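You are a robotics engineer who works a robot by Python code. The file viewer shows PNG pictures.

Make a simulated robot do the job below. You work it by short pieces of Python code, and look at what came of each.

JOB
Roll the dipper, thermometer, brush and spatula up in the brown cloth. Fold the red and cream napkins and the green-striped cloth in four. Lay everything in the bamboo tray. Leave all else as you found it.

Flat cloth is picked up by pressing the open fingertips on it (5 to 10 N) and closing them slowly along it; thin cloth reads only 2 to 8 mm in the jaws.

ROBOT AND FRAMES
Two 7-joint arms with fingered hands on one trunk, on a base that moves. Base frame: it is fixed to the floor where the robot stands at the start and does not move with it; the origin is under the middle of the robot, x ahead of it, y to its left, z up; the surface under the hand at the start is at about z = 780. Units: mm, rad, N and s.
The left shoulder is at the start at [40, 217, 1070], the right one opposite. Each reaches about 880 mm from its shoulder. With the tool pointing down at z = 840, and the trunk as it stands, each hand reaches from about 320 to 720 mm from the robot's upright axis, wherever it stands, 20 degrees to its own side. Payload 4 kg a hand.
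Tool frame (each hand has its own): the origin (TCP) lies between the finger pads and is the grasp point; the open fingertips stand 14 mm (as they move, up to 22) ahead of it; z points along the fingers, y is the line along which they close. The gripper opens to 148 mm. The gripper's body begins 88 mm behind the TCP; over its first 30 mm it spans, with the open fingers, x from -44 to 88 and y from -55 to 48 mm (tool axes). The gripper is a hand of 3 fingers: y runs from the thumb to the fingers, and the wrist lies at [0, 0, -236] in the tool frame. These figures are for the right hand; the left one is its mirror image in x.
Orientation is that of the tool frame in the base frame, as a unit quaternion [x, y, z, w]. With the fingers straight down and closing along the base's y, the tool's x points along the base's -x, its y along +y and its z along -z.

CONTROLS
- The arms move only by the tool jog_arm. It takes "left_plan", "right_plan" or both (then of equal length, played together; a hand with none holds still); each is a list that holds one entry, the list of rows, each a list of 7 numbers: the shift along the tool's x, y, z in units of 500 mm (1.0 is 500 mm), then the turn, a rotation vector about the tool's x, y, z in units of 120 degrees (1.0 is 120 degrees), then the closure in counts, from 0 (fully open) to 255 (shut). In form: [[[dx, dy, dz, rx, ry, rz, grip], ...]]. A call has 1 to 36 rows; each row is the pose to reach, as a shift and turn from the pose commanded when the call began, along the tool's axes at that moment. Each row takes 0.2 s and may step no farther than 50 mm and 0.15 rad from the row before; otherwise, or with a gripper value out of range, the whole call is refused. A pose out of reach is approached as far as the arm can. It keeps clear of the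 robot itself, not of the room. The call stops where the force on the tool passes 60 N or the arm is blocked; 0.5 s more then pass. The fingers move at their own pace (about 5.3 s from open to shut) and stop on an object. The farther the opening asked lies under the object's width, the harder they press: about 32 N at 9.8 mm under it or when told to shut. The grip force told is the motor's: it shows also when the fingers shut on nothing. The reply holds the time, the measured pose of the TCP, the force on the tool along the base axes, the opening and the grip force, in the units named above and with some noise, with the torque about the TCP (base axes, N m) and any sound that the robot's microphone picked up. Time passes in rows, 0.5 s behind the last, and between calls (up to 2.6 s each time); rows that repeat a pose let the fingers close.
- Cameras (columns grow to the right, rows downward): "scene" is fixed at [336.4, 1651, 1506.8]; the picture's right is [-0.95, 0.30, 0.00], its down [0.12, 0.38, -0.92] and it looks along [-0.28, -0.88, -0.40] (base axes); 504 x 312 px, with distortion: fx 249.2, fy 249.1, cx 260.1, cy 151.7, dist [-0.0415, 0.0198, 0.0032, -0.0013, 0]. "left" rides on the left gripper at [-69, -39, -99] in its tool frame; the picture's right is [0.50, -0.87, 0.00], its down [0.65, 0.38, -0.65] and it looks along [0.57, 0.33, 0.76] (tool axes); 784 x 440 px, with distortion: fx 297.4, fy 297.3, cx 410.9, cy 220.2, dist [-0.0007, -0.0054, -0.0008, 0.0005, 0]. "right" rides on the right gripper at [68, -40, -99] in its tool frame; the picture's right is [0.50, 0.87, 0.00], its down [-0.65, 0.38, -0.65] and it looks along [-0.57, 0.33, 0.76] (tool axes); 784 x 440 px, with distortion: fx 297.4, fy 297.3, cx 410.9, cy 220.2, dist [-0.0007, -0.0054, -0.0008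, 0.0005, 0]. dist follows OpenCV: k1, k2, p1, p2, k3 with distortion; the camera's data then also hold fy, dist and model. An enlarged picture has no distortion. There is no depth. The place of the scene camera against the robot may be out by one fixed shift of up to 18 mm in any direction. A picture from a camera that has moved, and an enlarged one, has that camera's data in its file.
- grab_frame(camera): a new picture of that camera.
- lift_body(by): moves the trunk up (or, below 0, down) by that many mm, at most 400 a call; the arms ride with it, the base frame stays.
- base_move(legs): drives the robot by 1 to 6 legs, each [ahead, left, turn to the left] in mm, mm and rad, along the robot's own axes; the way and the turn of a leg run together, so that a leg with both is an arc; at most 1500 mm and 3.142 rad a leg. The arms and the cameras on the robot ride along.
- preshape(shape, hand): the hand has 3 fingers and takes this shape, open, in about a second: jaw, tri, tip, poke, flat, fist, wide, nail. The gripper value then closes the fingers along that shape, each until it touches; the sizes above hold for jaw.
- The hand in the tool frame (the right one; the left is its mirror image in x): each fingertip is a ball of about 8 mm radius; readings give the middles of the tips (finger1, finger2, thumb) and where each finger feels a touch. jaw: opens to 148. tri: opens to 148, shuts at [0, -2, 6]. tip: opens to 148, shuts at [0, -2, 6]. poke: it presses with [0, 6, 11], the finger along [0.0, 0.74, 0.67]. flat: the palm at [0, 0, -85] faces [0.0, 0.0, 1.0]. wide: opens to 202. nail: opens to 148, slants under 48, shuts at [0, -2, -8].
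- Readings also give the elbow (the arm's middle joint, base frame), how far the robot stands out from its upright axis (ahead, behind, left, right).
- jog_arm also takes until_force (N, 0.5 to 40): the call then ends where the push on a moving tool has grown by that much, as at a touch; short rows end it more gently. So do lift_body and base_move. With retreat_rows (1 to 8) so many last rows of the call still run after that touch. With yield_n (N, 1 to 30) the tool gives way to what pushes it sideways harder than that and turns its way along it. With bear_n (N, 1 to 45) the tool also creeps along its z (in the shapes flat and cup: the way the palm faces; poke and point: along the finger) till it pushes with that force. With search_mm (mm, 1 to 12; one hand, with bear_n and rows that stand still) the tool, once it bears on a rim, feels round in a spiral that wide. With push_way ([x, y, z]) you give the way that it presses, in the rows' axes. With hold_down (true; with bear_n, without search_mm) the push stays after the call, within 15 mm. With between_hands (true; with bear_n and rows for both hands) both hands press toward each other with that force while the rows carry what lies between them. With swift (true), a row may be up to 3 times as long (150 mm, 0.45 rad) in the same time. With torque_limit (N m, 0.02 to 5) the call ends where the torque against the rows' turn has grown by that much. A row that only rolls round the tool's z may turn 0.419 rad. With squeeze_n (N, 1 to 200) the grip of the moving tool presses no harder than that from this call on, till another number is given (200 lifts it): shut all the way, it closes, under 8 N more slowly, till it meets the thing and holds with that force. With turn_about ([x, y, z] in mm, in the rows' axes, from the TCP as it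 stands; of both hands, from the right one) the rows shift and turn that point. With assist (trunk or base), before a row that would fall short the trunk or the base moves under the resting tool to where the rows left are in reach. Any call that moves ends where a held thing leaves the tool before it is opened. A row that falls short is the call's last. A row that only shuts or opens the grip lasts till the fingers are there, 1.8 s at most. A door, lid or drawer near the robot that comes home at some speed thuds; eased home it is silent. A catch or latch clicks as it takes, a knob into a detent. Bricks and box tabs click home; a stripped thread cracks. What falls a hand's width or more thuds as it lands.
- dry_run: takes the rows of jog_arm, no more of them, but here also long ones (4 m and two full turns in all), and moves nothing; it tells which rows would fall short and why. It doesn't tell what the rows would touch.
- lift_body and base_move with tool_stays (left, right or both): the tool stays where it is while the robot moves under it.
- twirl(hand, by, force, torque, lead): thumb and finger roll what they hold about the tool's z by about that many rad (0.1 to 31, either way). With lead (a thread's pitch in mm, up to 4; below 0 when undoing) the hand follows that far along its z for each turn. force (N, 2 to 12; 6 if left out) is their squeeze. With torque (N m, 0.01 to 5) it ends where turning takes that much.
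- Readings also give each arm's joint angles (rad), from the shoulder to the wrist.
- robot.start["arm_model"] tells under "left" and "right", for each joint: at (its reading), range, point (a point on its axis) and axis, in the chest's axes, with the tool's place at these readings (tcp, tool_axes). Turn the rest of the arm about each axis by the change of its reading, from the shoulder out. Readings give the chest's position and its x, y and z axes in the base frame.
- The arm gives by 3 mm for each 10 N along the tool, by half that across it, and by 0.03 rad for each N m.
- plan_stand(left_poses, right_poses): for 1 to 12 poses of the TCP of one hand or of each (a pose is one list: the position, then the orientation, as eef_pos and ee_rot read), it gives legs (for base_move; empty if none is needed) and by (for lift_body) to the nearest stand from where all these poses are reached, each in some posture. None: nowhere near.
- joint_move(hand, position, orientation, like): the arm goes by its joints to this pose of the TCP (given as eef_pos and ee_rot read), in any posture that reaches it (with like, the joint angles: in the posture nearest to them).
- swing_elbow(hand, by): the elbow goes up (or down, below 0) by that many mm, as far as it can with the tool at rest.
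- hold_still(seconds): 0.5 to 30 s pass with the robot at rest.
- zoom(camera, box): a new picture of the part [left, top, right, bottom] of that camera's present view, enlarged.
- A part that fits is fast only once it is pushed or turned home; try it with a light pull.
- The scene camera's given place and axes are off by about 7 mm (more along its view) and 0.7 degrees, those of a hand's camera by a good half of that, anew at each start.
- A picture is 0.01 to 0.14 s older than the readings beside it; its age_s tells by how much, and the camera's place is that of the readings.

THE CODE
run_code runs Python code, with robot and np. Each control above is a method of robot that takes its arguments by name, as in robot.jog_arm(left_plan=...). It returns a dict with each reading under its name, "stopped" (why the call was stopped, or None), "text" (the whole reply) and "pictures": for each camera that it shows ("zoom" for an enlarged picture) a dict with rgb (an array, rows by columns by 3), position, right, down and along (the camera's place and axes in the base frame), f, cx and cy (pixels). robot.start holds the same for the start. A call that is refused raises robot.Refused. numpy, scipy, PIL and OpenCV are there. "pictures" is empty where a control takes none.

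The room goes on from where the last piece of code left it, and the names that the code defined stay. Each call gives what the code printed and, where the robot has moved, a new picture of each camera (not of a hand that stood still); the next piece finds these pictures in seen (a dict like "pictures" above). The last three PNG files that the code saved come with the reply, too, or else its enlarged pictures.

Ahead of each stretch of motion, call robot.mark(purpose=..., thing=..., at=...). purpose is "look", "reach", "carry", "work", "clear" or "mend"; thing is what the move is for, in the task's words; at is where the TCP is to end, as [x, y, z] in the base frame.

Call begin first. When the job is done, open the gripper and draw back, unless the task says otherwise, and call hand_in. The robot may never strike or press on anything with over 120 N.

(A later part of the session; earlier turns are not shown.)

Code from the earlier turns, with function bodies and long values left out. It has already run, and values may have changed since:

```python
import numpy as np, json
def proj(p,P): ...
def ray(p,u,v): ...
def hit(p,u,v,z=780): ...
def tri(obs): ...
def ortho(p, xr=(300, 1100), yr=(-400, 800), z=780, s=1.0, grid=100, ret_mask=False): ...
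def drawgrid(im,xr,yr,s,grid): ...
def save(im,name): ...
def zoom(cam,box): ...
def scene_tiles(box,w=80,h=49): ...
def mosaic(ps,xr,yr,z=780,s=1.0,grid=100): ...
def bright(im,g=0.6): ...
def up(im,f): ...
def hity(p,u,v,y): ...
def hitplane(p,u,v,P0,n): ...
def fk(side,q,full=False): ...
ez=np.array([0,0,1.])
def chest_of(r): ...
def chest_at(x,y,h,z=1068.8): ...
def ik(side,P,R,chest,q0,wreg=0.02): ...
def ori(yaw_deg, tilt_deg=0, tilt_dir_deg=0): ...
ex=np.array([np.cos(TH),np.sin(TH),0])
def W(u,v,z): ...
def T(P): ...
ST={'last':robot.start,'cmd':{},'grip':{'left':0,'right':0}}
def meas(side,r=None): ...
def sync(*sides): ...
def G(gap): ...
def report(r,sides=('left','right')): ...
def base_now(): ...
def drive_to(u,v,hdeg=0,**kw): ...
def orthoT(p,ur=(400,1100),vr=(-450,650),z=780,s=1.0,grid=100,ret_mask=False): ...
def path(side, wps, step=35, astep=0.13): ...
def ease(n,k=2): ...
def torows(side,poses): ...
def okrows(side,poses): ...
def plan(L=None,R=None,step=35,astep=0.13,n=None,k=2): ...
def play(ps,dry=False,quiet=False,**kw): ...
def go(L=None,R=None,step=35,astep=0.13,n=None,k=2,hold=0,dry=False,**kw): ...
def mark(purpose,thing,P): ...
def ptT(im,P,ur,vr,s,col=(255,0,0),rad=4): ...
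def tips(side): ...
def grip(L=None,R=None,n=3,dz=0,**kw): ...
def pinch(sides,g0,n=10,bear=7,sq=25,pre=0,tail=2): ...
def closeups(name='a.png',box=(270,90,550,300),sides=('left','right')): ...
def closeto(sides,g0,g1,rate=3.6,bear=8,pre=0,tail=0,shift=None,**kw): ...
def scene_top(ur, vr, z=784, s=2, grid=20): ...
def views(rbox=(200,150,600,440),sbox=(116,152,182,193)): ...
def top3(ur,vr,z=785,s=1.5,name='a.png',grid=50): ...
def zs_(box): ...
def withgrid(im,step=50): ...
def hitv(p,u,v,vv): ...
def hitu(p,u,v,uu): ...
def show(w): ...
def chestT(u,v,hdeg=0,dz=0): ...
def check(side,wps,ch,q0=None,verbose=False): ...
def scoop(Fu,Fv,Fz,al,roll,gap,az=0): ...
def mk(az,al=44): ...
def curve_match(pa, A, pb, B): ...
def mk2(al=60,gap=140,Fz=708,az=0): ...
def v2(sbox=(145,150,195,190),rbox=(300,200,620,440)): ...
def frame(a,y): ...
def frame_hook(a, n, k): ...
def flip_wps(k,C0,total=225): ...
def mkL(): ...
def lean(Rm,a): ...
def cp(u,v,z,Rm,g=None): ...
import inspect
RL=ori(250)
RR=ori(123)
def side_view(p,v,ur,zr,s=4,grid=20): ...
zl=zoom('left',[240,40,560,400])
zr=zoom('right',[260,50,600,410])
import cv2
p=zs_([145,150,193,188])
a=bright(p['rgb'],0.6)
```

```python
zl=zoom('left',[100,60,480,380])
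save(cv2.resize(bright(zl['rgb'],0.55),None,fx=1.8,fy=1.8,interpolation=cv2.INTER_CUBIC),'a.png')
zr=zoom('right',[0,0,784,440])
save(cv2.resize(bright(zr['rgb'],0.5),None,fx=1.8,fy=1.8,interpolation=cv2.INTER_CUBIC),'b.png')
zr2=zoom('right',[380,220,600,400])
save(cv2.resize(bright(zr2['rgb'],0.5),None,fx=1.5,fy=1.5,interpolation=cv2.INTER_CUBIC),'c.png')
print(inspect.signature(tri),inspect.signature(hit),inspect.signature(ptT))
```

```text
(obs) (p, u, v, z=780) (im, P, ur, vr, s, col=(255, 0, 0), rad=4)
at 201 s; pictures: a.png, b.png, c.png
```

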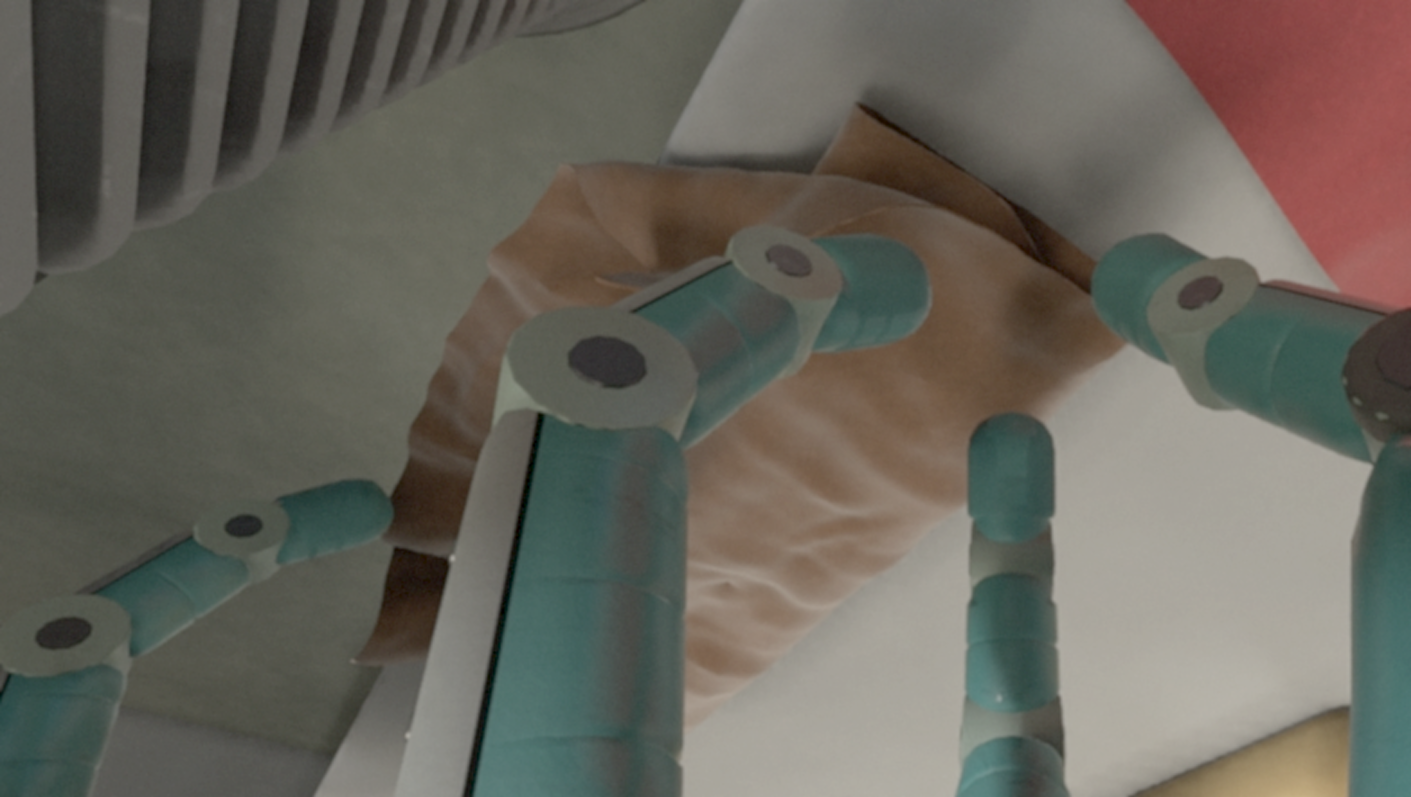

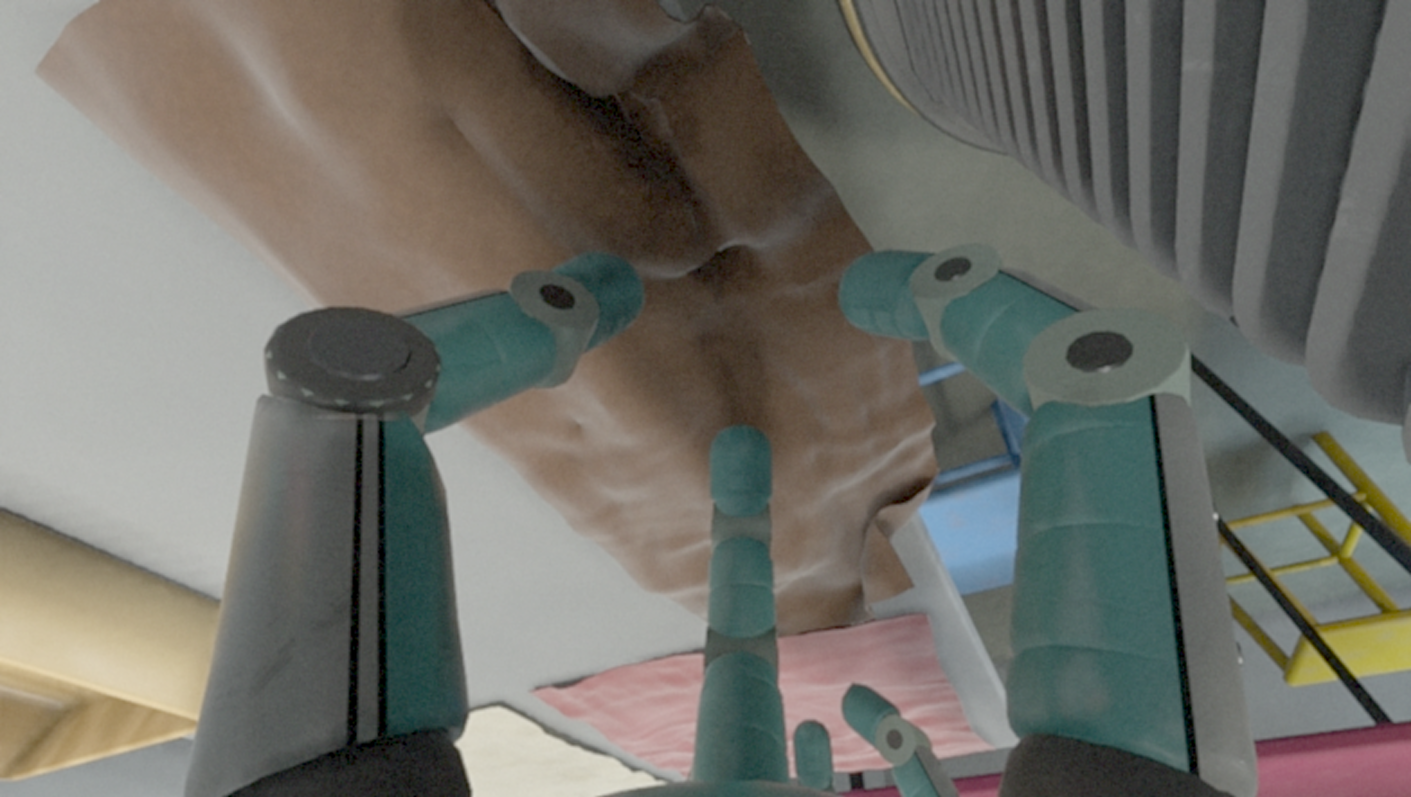

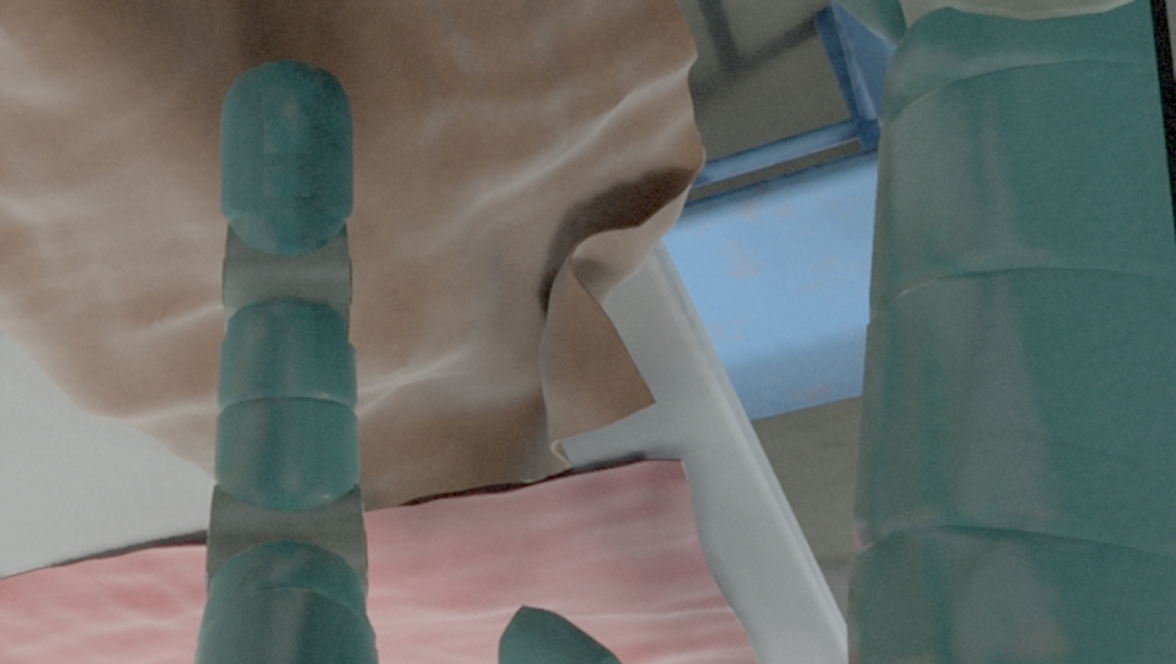

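```python
RL=ori(241); RR=ori(121)
mark('reach','the rolled brown cloth',W(510,160,798))
go(L=[(W(500,195,850),RL,G(120)),(W(510,160,834),RL,G(120))],R=[(W(455,40,845),RR,G(120)),(W(495,0,848),RR,G(120)),(W(512,-12,834),RR,G(120))],n=13,hold=2,squeeze_n=6)
pl,pr=top3((390,580),(-110,280),z=795,s=1.65,name='a.png')
p=zs_([145,150,193,188]); a=bright(p['rgb'],0.6); save(cv2.resize(a,None,fx=2,fy=2,interpolation=cv2.INTER_CUBIC),'c.png')
print([T(t).round(0) for t in tips('left')],[T(t).round(0) for t in tips('right')])
```

```text
t 204.4 stopped: None
  left uvz [511.1 160.2 830.9] zdir [-0.  0. -1.] yaw 241.2 F [-0.1, 0.5, 0.5] gap 120.1 gf 0.0 q [ 1.58  0.44 -1.43  1.82 -2.25  2.11  1.73]
  right uvz [512.7 -12.  833.7] zdir [-0.  0. -1.] yaw 121.2 F [-0.7, -0.2, -0.2] gap 118.7 gf 0.1 q [ 1.79  0.47 -1.71  1.83 -1.95  1.78  1.81]
   left_mean force: [0.27, -0.35, 0.4] | right_mean force: [-0.3, -0.36, -0.5] | left joints allow a turn about the tool's z of: [4.887, -1.745] | right joints allow a turn about the tool's z of: [1.745, -4.887]
[array([443., 158., 825.]), array([547., 103., 826.]), array([544., 219., 825.])] [array([445., -12., 828.]), array([546.,  48., 828.]), array([548., -69., 827.])]
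at 204 s; pictures: scene, right, left, a.png, c.png
```

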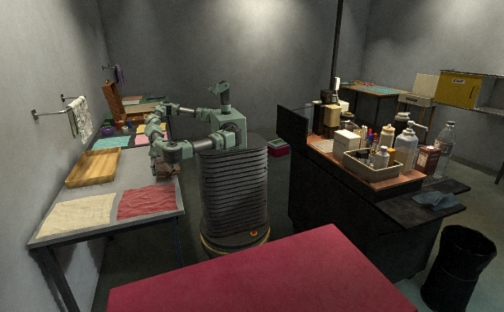

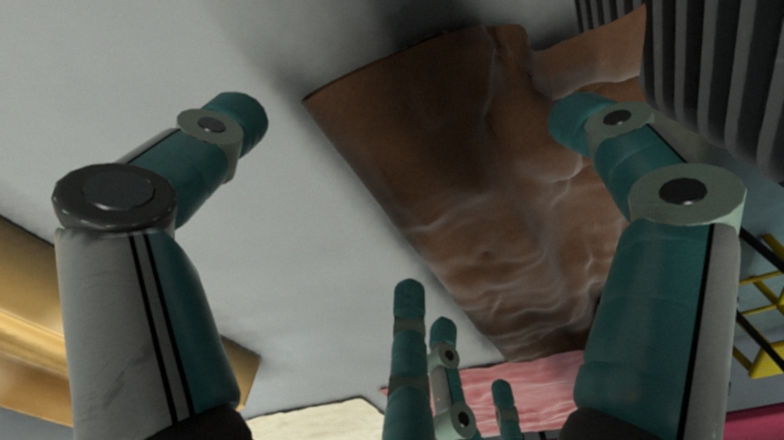

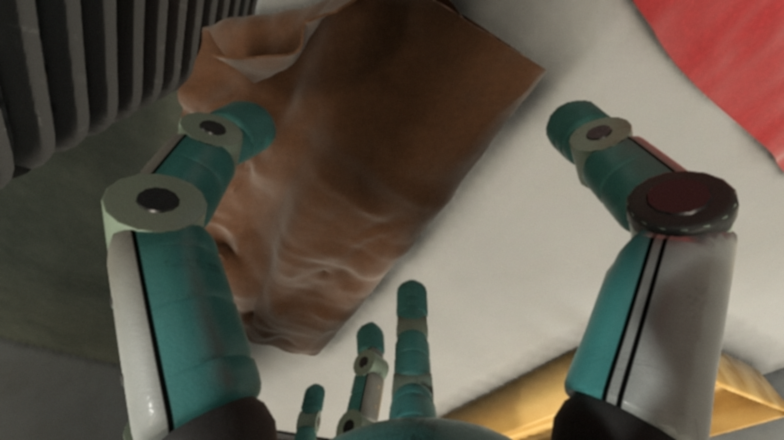

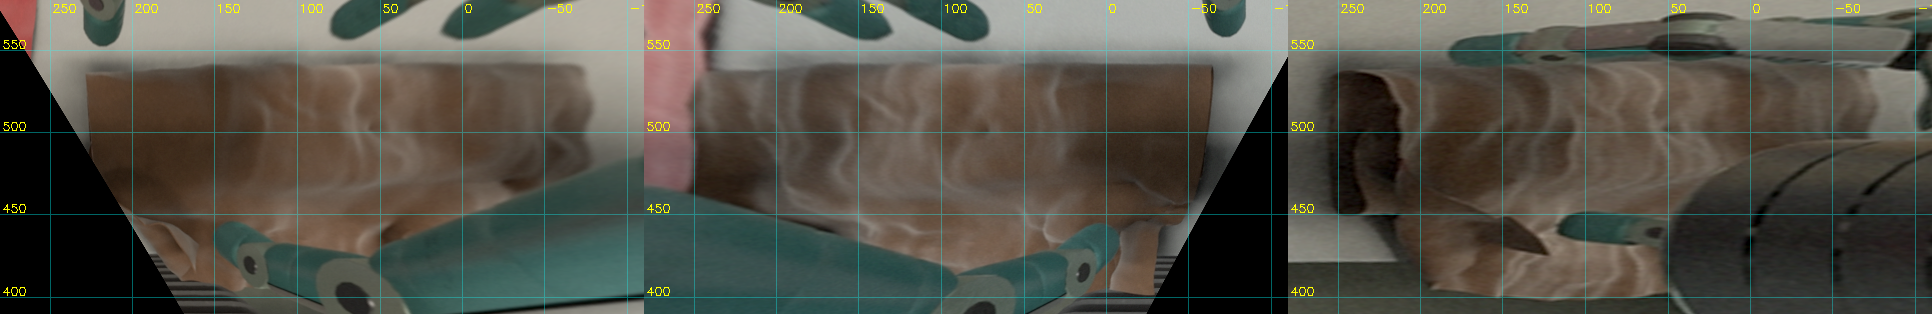

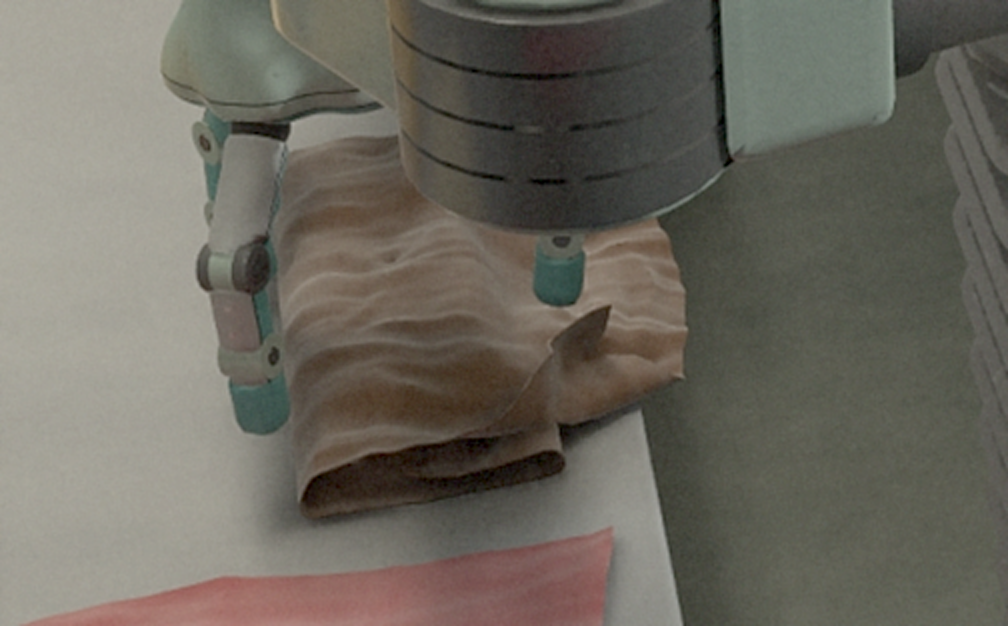

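```python
go(L=[(W(516,158,815),RL,G(120)),(W(516,158,801),RL,G(120))],R=[(W(518,-10,815),RR,G(120)),(W(518,-10,798.5),RR,G(120))],step=9,hold=1,until_force=6)
r=grip(L=255,R=255,n=3,squeeze_n=6)
p=zs_([145,150,193,188]); a=bright(p['rgb'],0.6); save(cv2.resize(a,None,fx=2,fy=2,interpolation=cv2.INTER_CUBIC),'c.png')
print([T(t).round(0) for t in tips('left')],[T(t).round(0) for t in tips('right')])
```

```text
t 206.5 stopped: None
  left uvz [516.8 158.4 798.1] zdir [-0. -0. -1.] yaw 241.1 F [-0.1, 0.0, 0.9] gap 120.1 gf 0.1 q [ 1.52  0.44 -1.46  1.81 -2.29  2.06  1.74]
  right uvz [518.6  -9.6 798.4] zdir [-0. -0. -1.] yaw 121.1 F [-0.5, -0.7, -1.0] gap 118.7 gf 0.0 q [ 1.72  0.45 -1.74  1.81 -2.    1.74  1.83]
   left joints allow a turn about the tool's z of: [4.887, -1.571] | right joints allow a turn about the tool's z of: [1.745, -4.887]
t 212.1 stopped: None
  left uvz [516.7 158.4 798.8] zdir [-0. -0. -1.] yaw 241.4 F [-0.3, 1.1, 2.6] gap 47.0 gf 5.3 q [ 1.52  0.44 -1.45  1.8  -2.29  2.06  1.74]
  right uvz [518.9  -9.5 799.7] zdir [-0. -0. -1.] yaw 121.1 F [0.2, -1.5, 2.6] gap 37.5 gf 5.9 q [ 1.72  0.45 -1.74  1.81 -2.    1.74  1.83]
   left_mean force: [-0.14, 0.0, 1.17] | left_touch: [-, [29.6, 16.8, 7.6], [4.0, -10.0, 5.9]] | right_mean force: [-0.38, -0.82, -0.2] | right_touch: [[39.7, 24.1, 6.9], [-33.9, 23.2, 5.3], [4.8, -1.5, 13.9]] | left joints allow a turn about the tool's z of: [4.887, -1.571] | right joints allow a turn about the tool's z of: [1.745, -4.887]
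[array([464., 158., 793.]), array([538., 125., 793.]), array([524., 173., 793.])] [array([465., -11., 794.]), array([543.,  29., 794.]), array([520., -10., 794.])]
at 212 s; pictures: scene, right, left, c.png
```

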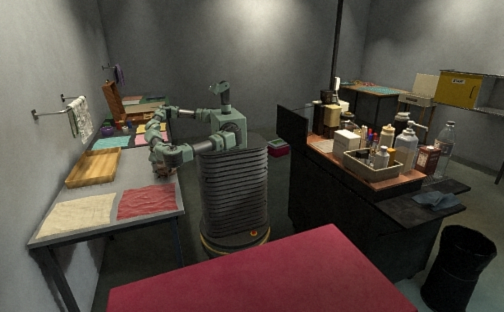

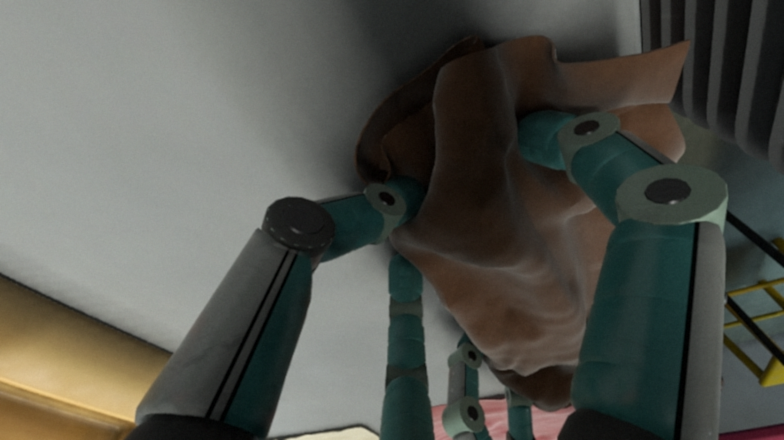

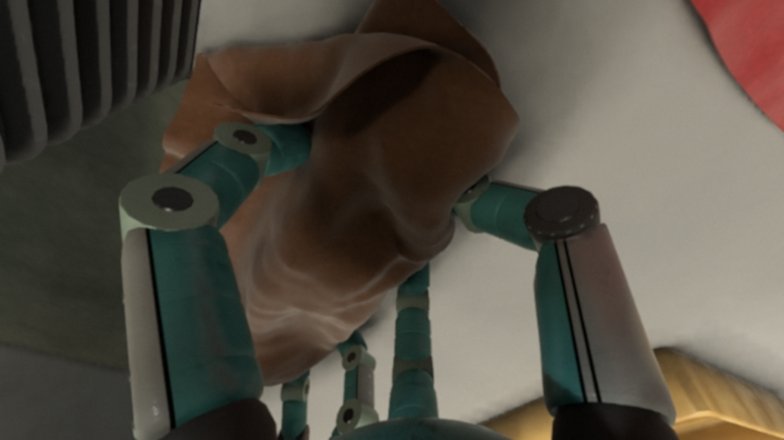

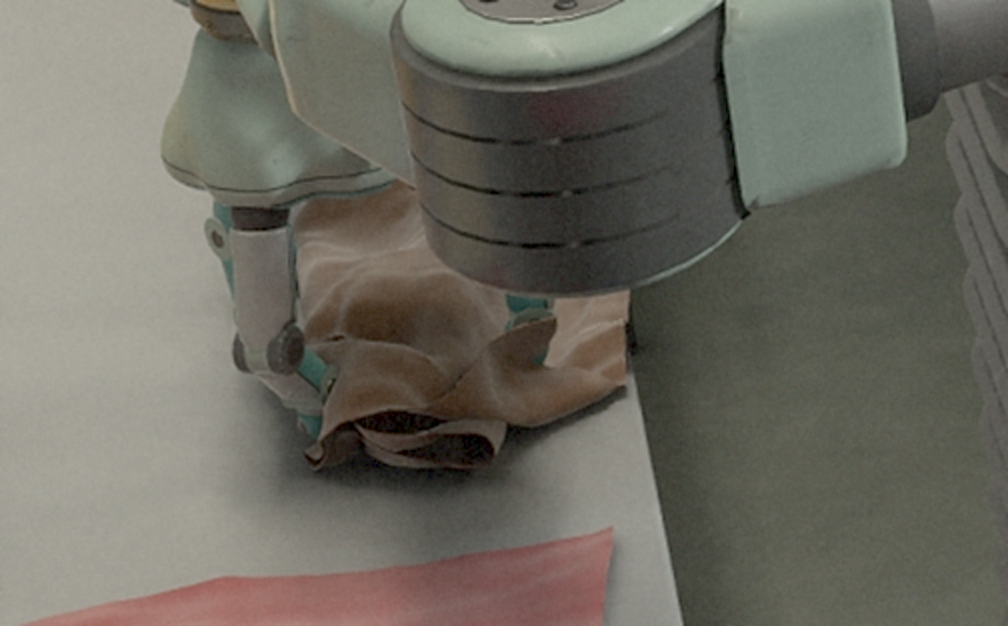

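```python
mark('work','turn the loose end under the roll',W(690,110,850))
RL=ori(241); RR=ori(121)
go(L=[(W(520,158,830),RL,255),(W(560,148,862),ori(241,10,0),255)],R=[(W(522,-10,829),RR,255),(W(562,-20,860),ori(121,10,0),255)],step=10,hold=1)
p=zs_([130,140,193,188]); a=bright(p['rgb'],0.6); save(cv2.resize(a,None,fx=2,fy=2,interpolation=cv2.INTER_CUBIC),'c.png')
print([T(t).round(0) for t in tips('left')],[T(t).round(0) for t in tips('right')])
```

```text
off left [-28.    7.5 -18.3]
  off right [-28.6   7.8 -14.8]
t 213.9 stopped: stopped in row 7 (left hand): the held thing left the tool; the commanded pose is now the measured one
  left uvz [532.  155.5 843.7] zdir [ 0.08  0.   -1.  ] yaw 241.1 F [-0.2, 0.1, 0.0] gap 21.3 gf 0.1 q [ 1.59  0.43 -1.42  1.81 -2.32  2.11  1.72]
  right uvz [533.4 -12.2 845.2] zdir [ 0.07  0.   -1.  ] yaw 121.1 F [-0.6, -1.6, -0.5] gap 19.6 gf 0.0 q [ 1.81  0.46 -1.72  1.81 -2.    1.77  1.81]
   left joints allow a turn about the tool's z of: [4.887, -1.571] | right joints allow a turn about the tool's z of: [1.745, -4.887] | stopped in row 7 (left hand): the held thing left the tool; the commanded pose is now the measured one
[array([493., 155., 834.]), array([545., 135., 839.]), array([535., 161., 838.])] [array([498., -13., 836.]), array([550.,  19., 840.]), array([535., -15., 839.])]
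at 214 s; pictures: scene, right, left, c.png
```

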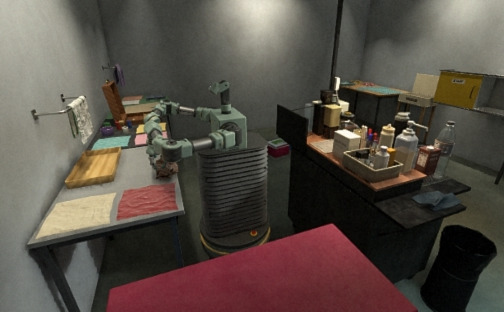

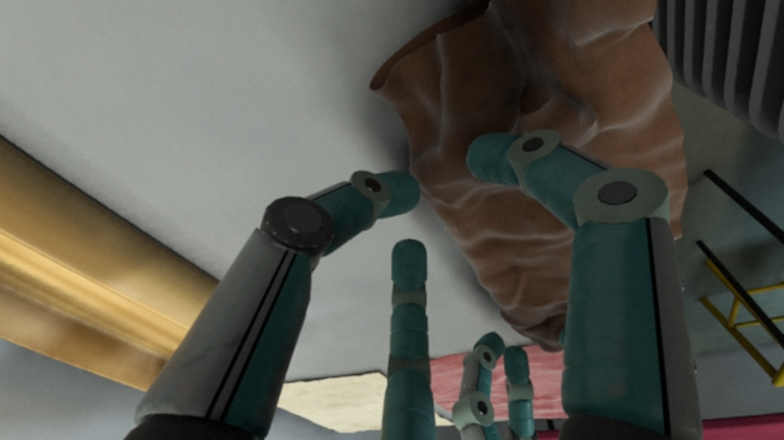

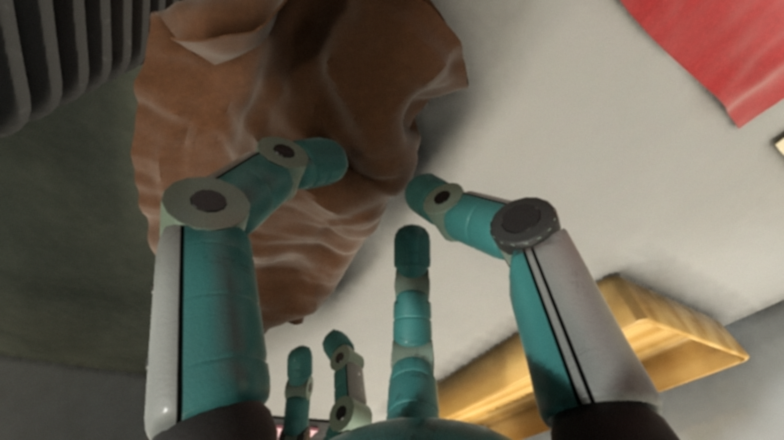

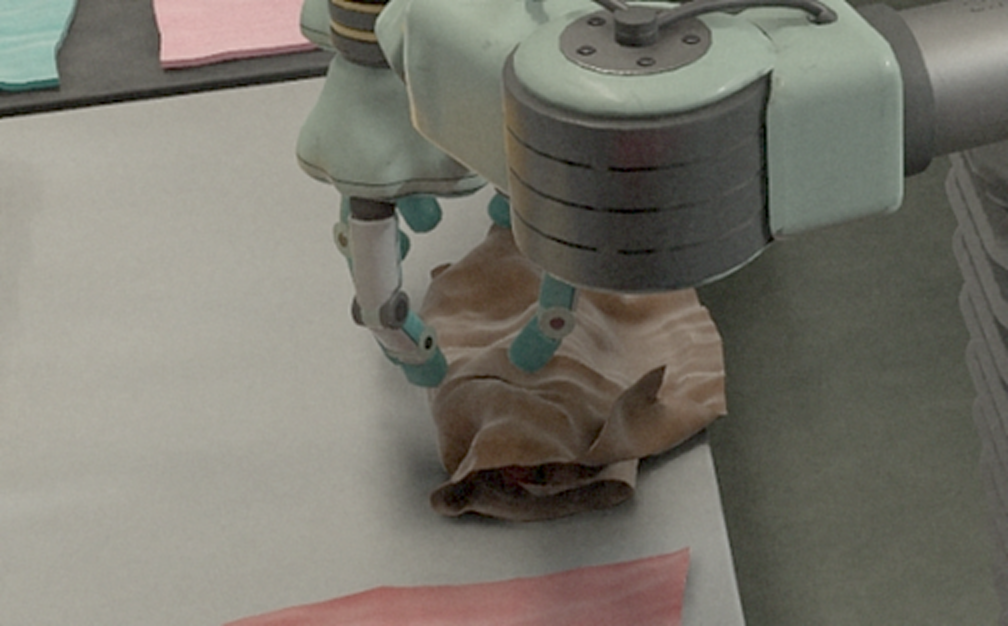

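```python
pl,pr=top3((390,580),(-110,280),z=795,s=1.65,name='a.png')
p=zs_([150,165,175,184]); a=bright(p['rgb'],0.5); save(cv2.resize(a,None,fx=2,fy=2,interpolation=cv2.INTER_CUBIC),'c.png')
save(np.vstack([bright(pl['rgb'],0.55),bright(pr['rgb'],0.55)]),'b.png')
print(ST['last']['text'])
```

```text
time_s: 213.9
left_eef_pos: [519.7, 192.7, 843.7]
left_ee_rot: [0.976, -0.216, 0.038, -0.012]
left_contact_force: [-0.2, 0.1, 0.0]
left_ft_torque: [-0.04, -0.05, -0.02]
left_finger_gap: 21.3
left_grasp_force: 0.1
left_shape: jaw
left_fingertips: [[-34.2, 20.0, 6.4], [21.0, 12.3, 5.9], [-0.6, -6.3, 5.9]]
left_joint angles: [1.593, 0.426, -1.421, 1.806, -2.32, 2.11, 1.716]
left_elbow: [397.0, 449.0, 1038.0]
right_eef_pos: [532.9, 25.5, 845.2]
right_ee_rot: [-0.302, 0.952, -0.008, 0.035]
right_contact_force: [-0.6, -1.6, -0.5]
right_ft_torque: [0.25, -0.13, 0.01]
right_finger_gap: 19.6
right_grasp_force: 0.0
right_shape: jaw
right_fingertips: [[31.4, 17.9, 6.3], [-29.9, 18.0, 6.4], [0.0, -2.8, 6.3]]
right_joint angles: [1.806, 0.464, -1.716, 1.812, -1.997, 1.766, 1.812]
right_elbow: [433.0, -244.0, 1101.0]
left joints allow a turn about the tool's z of: [4.887, -1.571]
right joints allow a turn about the tool's z of: [1.745, -4.887]
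trunk travel left (down, up): [-195.0, 310.0]
robot x, y, heading: [35.4, 81.4, 0.07]
stands out: [540.0, 280.0, 400.0, 420.0]
chest position: [42.5, 82.2, 1025.0]
chest axes: [[0.9975, 0.0711, -0.0049], [-0.0711, 0.9975, 0.0], [0.0049, 0.0003, 1.0]]
stopped in row 7 (left hand): the held thing left the tool; the commanded pose is now the measured one
at 215 s; pictures: a.png, c.png, b.png
```

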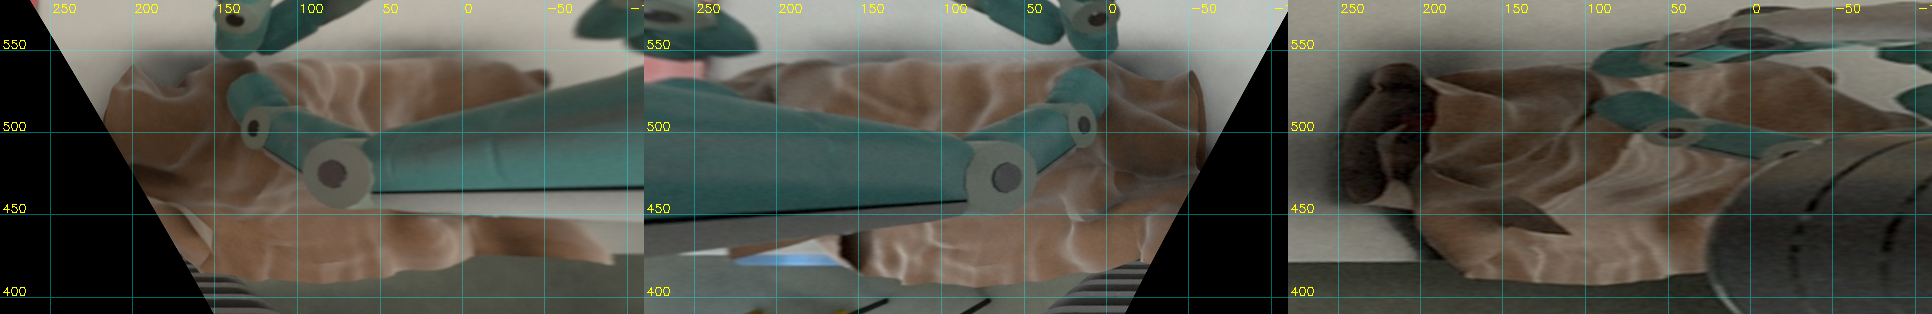

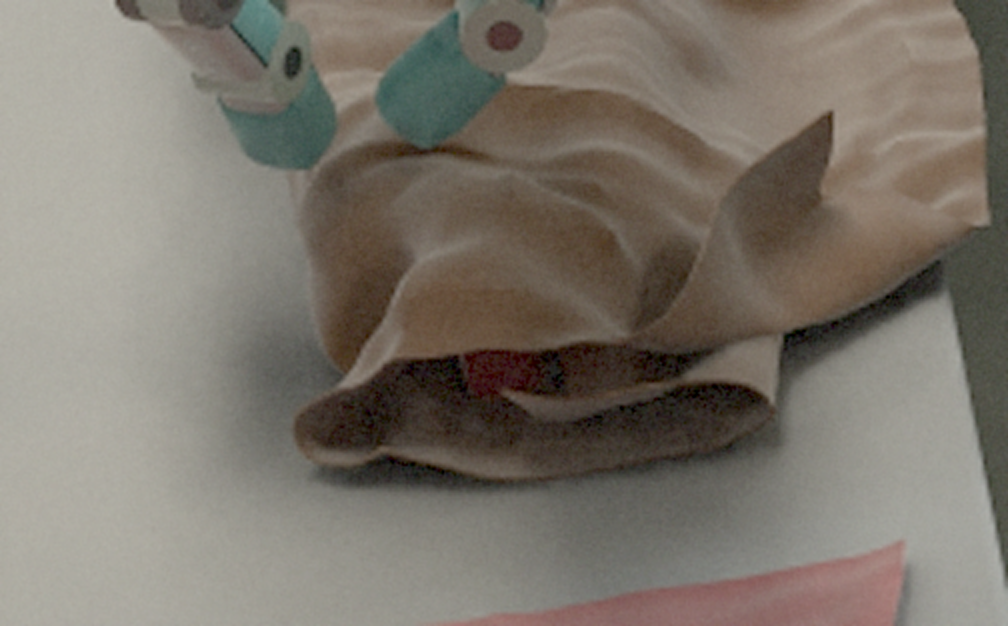

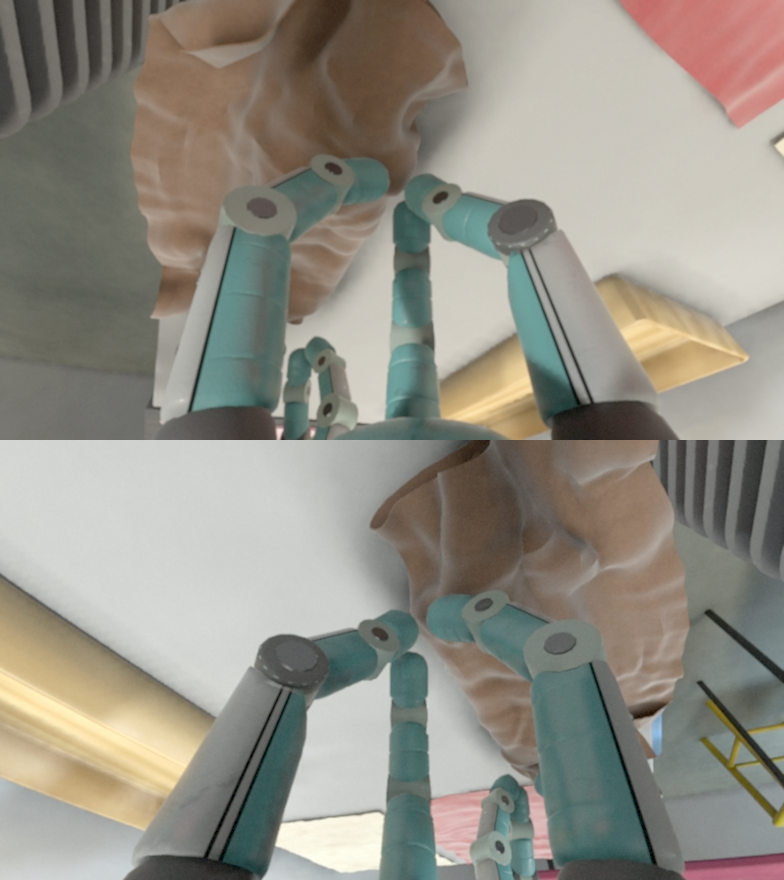

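```python
RR=ori(60,35,0); gp=108; rr=gp/2+8
fw=np.cos(np.radians(35))*ex+np.sin(np.radians(35))*ez
def nearp(u,v,z,Rm=RR,g=G(gp)): return (W(u,v,z)+0.5*rr*fw-6*Rm[:,2],Rm,g)
ch=chest_of(ST['last'])
wr=[(W(500,20,875),ori(95,15,0),G(gp)),nearp(398,88,822),nearp(396,88,790),nearp(400,88,778)]
wl=[(W(530,200,870),ori(241,3,0),G(60)),(W(525,262,878),ori(255),G(60))]
print(check('right',wr+[nearp(490,88,817)],ch,verbose=True))
r=go(L=wl,R=wr,dry=True)
```

```text
[ 1.81  0.42 -1.6   2.03 -2.21  1.88  2.5 ] 0.0 0.0 elbow [ 420. -259. 1106.]
   [ 1.57  0.17 -1.37  2.25 -2.83  2.5   2.97] 29.6 0.21 elbow [ 449. -170. 1032.]
   [ 1.51  0.19 -1.4   2.23 -2.83  2.43  2.97] 34.7 0.25 elbow [ 447. -178. 1008.]
   [ 1.49  0.2  -1.42  2.21 -2.83  2.39  2.97] 35.4 0.26 elbow [ 446. -182.  999.]
   [ 1.56  0.23 -1.45  2.04 -2.83  2.23  2.97] 14.7 0.12 elbow [ 446. -191. 1024.]
(np.float64(61.6), np.float64(0.03))
DRY 27 right hand would fall short: row 24, 25, 26, 27 (row 24: joint 5, 7 at its end (1 is at the shoulder); short by 19.0 mm and 0.122 rad; another posture of the arm reaches the last pose; with assist the robot looks for a place from which the rows are in reach)
left fingertips at the last pose, as now bent (base frame): [[486.0, 292.0, 872.0], [512.0, 293.0, 870.0], [506.0, 303.0, 872.0]]
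right fingertips at the last pose, as now bent (base frame): [[410.0, 133.0, 791.0], [432.0, 119.0, 806.0], [416.0, 114.0, 794.0]]
at 215 s; pictures: scene, right, left
```

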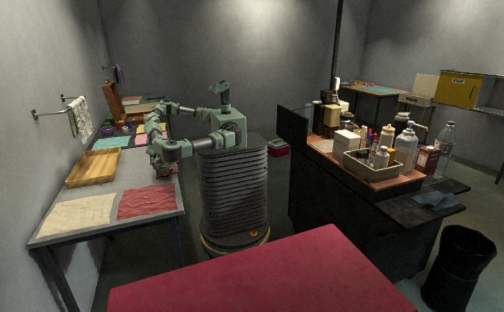

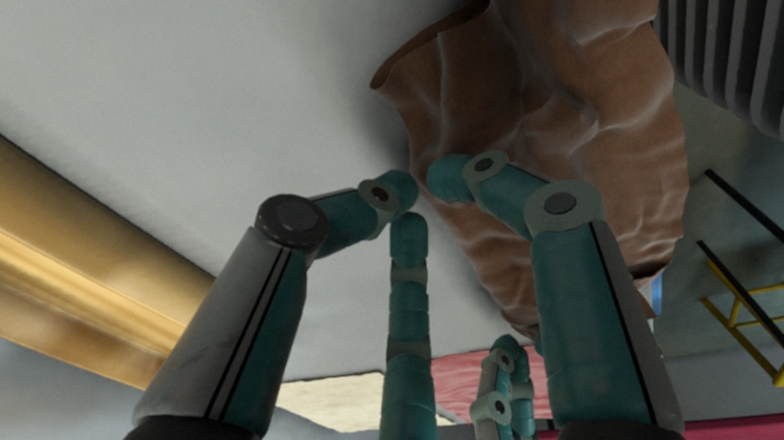

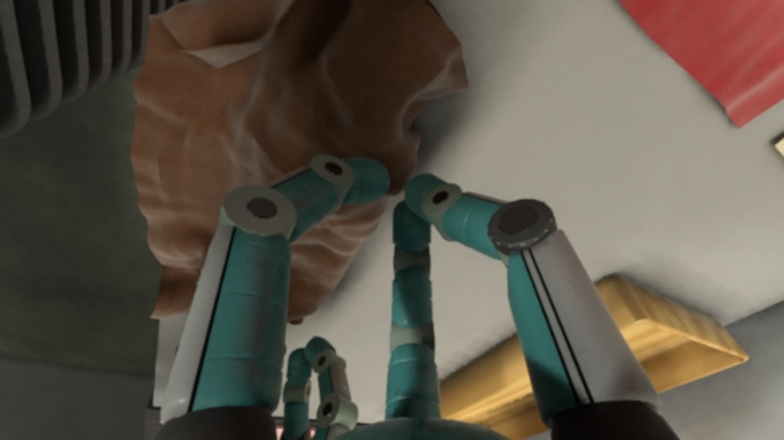

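```python
RR=ori(180,35,0)
def nearp(u,v,z,g=G(gp)): return (W(u,v,z)+0.5*rr*fw-6*RR[:,2],RR,g)
wr=[(W(500,20,880),ori(150,15,0),G(gp)),nearp(398,88,825),nearp(396,88,795),nearp(400,88,778)]
wl=[(W(530,200,870),ori(241,3,0),G(60)),(W(525,262,878),ori(255),G(60))]
print(check('right',wr+[nearp(490,88,817)],ch,verbose=True))
r=go(L=wl,R=wr,dry=True)
```

```text
[ 1.92  0.41 -1.73  2.03 -2.07  1.71  1.61] 0.0 0.0 elbow [ 411. -256. 1141.]
   [ 2.    0.03 -1.86  2.39 -2.49  1.82  1.82] 0.0 0.0 elbow [ 420. -120. 1169.]
   [ 1.94 -0.01 -1.94  2.39 -2.58  1.83  1.88] 0.0 0.0 elbow [ 428. -108. 1147.]
   [ 1.91 -0.01 -1.98  2.38 -2.63  1.82  1.9 ] 0.0 0.0 elbow [ 432. -105. 1134.]
   [ 1.95  0.14 -1.94  2.14 -2.48  1.64  1.59] 0.0 0.0 elbow [ 428. -161. 1150.]
(np.float64(0.0), np.float64(0.12))
DRY 26 every row is in reach
left fingertips at the last pose, as now bent (base frame): [[486.0, 292.0, 872.0], [512.0, 293.0, 870.0], [506.0, 303.0, 872.0]]
right fingertips at the last pose, as now bent (base frame): [[412.0, 102.0, 790.0], [409.0, 132.0, 790.0], [421.0, 118.0, 798.0]]
at 215 s; pictures: scene
```

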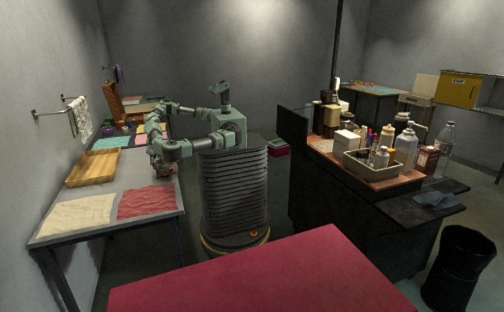

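```python
mark('mend','tighten the inner flap of the roll',nearp(400,88,778)[0])
wr=[(W(500,20,880),ori(150,15,0),G(gp)),nearp(396,86,828),nearp(392,86,798),nearp(396,86,780)]
r=go(L=wl,R=wr,hold=1,squeeze_n=10)
print([T(t).round(0) for t in tips('right')])
p=zs_([150,150,195,188]); a=bright(p['rgb'],0.55); save(cv2.resize(a,None,fx=2,fy=2,interpolation=cv2.INTER_CUBIC),'c.png')
```

```text
t 221.7 stopped: None
  left uvz [524.9 262.6 877.7] zdir [ 0.  0. -1.] yaw 255.0 F [0.3, -0.2, 0.6] gap 58.8 gf 0.1 q [ 1.66  0.67 -1.4   1.82 -2.23  2.21  1.7 ]
  right uvz [417.4  86.3 802.2] zdir [ 0.57 -0.   -0.82] yaw 180.2 F [-0.7, -0.8, 0.3] gap 106.4 gf 0.1 q [ 1.92 -0.02 -1.98  2.41 -2.62  1.83  1.92]
   left joints allow a turn about the tool's z of: [4.887, -1.745] | right joints allow a turn about the tool's z of: [1.396, -2.094]
[array([395.,  33., 779.]), array([395., 139., 779.]), array([472.,  86., 832.])]
at 222 s; pictures: scene, right, left, c.png
```

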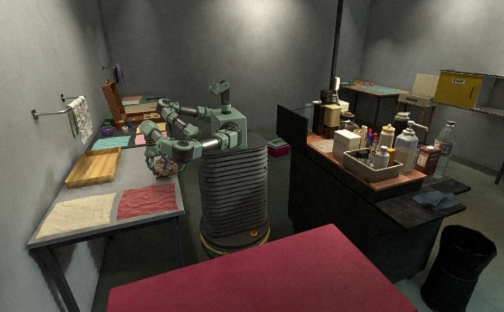

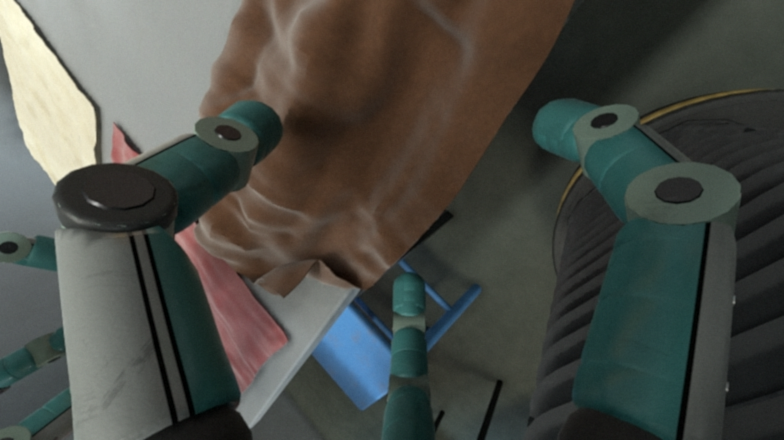

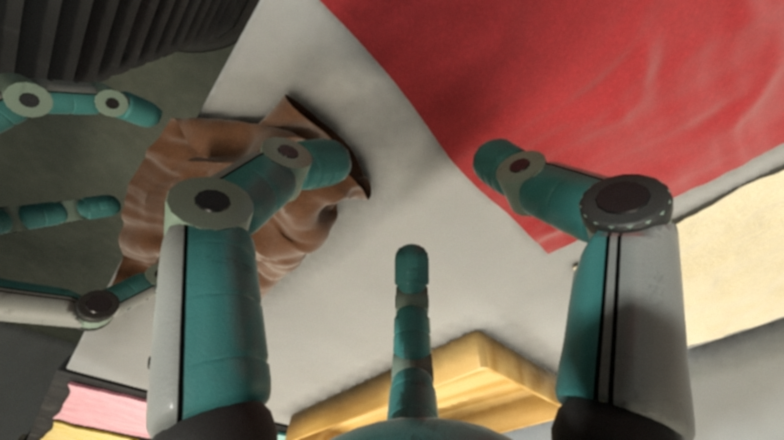

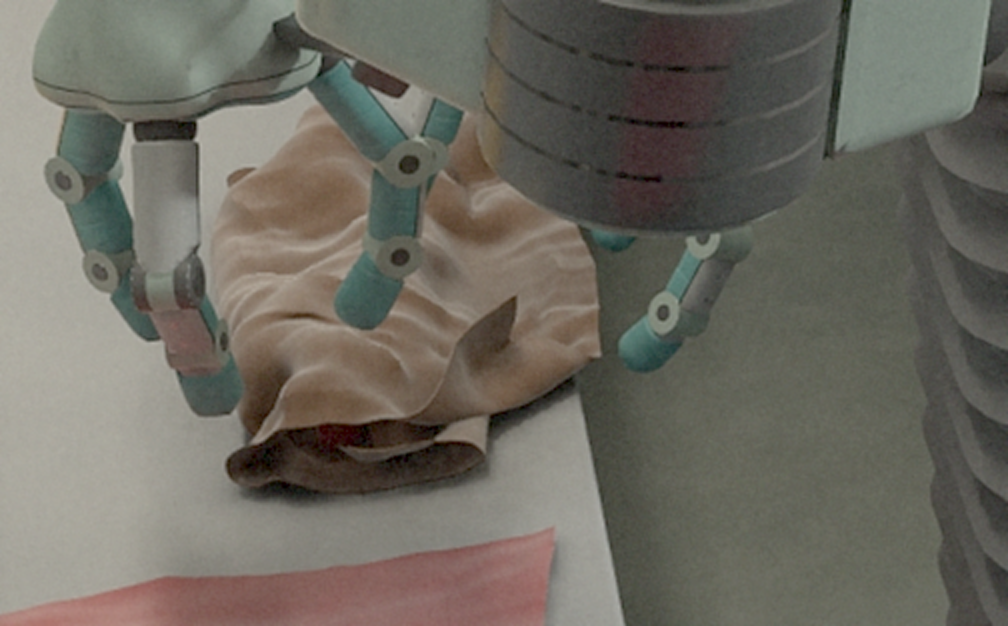

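```python
pl=robot.grab_frame(camera='left')['pictures']['left'];pr=robot.grab_frame(camera='right')['pictures']['right']
print(T(pl['position']),T(pr['position']))
rows=[]
for z in (785,795,805):
    rows.append(np.hstack([orthoT(pl,(380,460),(-20,230),z=z,s=3,grid=20),orthoT(pr,(380,460),(-20,230),z=z,s=3,grid=20)]))
save(bright(np.vstack(rows),0.6),'a.png')
```

```text
[468.57 318.6  977.3 ] [392.64  17.81 906.6 ]
at 222 s; pictures: a.png
```

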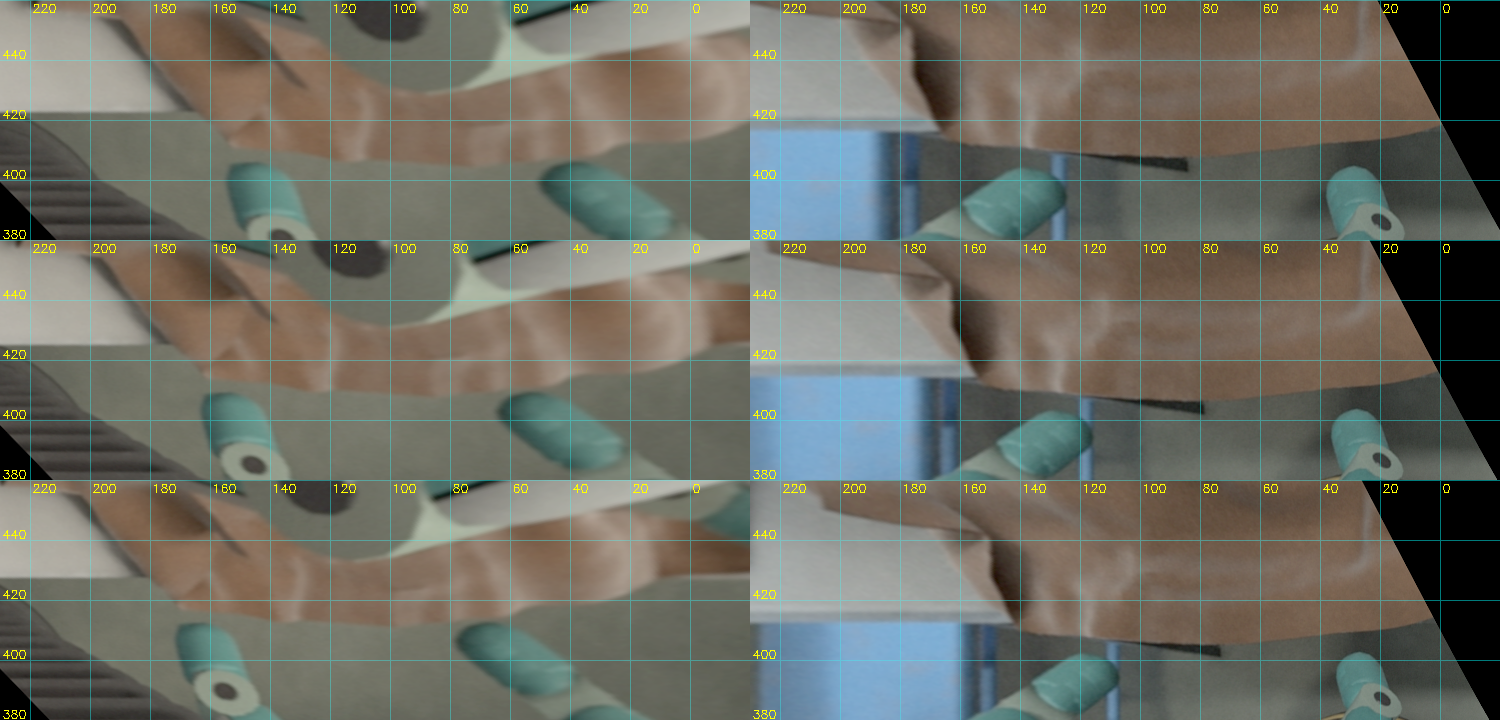

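```python
pts=[(405,777),(410,778),(412,784),(416,789.5),(422,791.5),(430,791.5),(438,791.5),(446,791.5),(452,792),(452,792)]
play({'right':[nearp(u+0.7,86,z+0.7) for u,z in pts]})
print([T(t).round(0) for t in tips('right')])
p=zs_([150,150,195,188]); a=bright(p['rgb'],0.55); save(cv2.resize(a,None,fx=2,fy=2,interpolation=cv2.INTER_CUBIC),'c.png')
pl=robot.grab_frame(camera='left')['pictures']['left']; save(bright(pl['rgb'],0.6),'a.png')
```

```text
t 224.7 stopped: None
  right uvz [474.5  85.7 815.2] zdir [ 0.57 -0.   -0.82] yaw 180.2 F [-0.7, -0.8, 1.1] gap 106.4 gf 0.2 q [ 1.94  0.08 -1.98  2.26 -2.55  1.7   1.76]
   right joints allow a turn about the tool's z of: [1.571, -2.618]
[array([453.,  32., 794.]), array([452., 139., 792.]), array([529.,  85., 845.])]
at 225 s; pictures: scene, right, c.png, a.png
```

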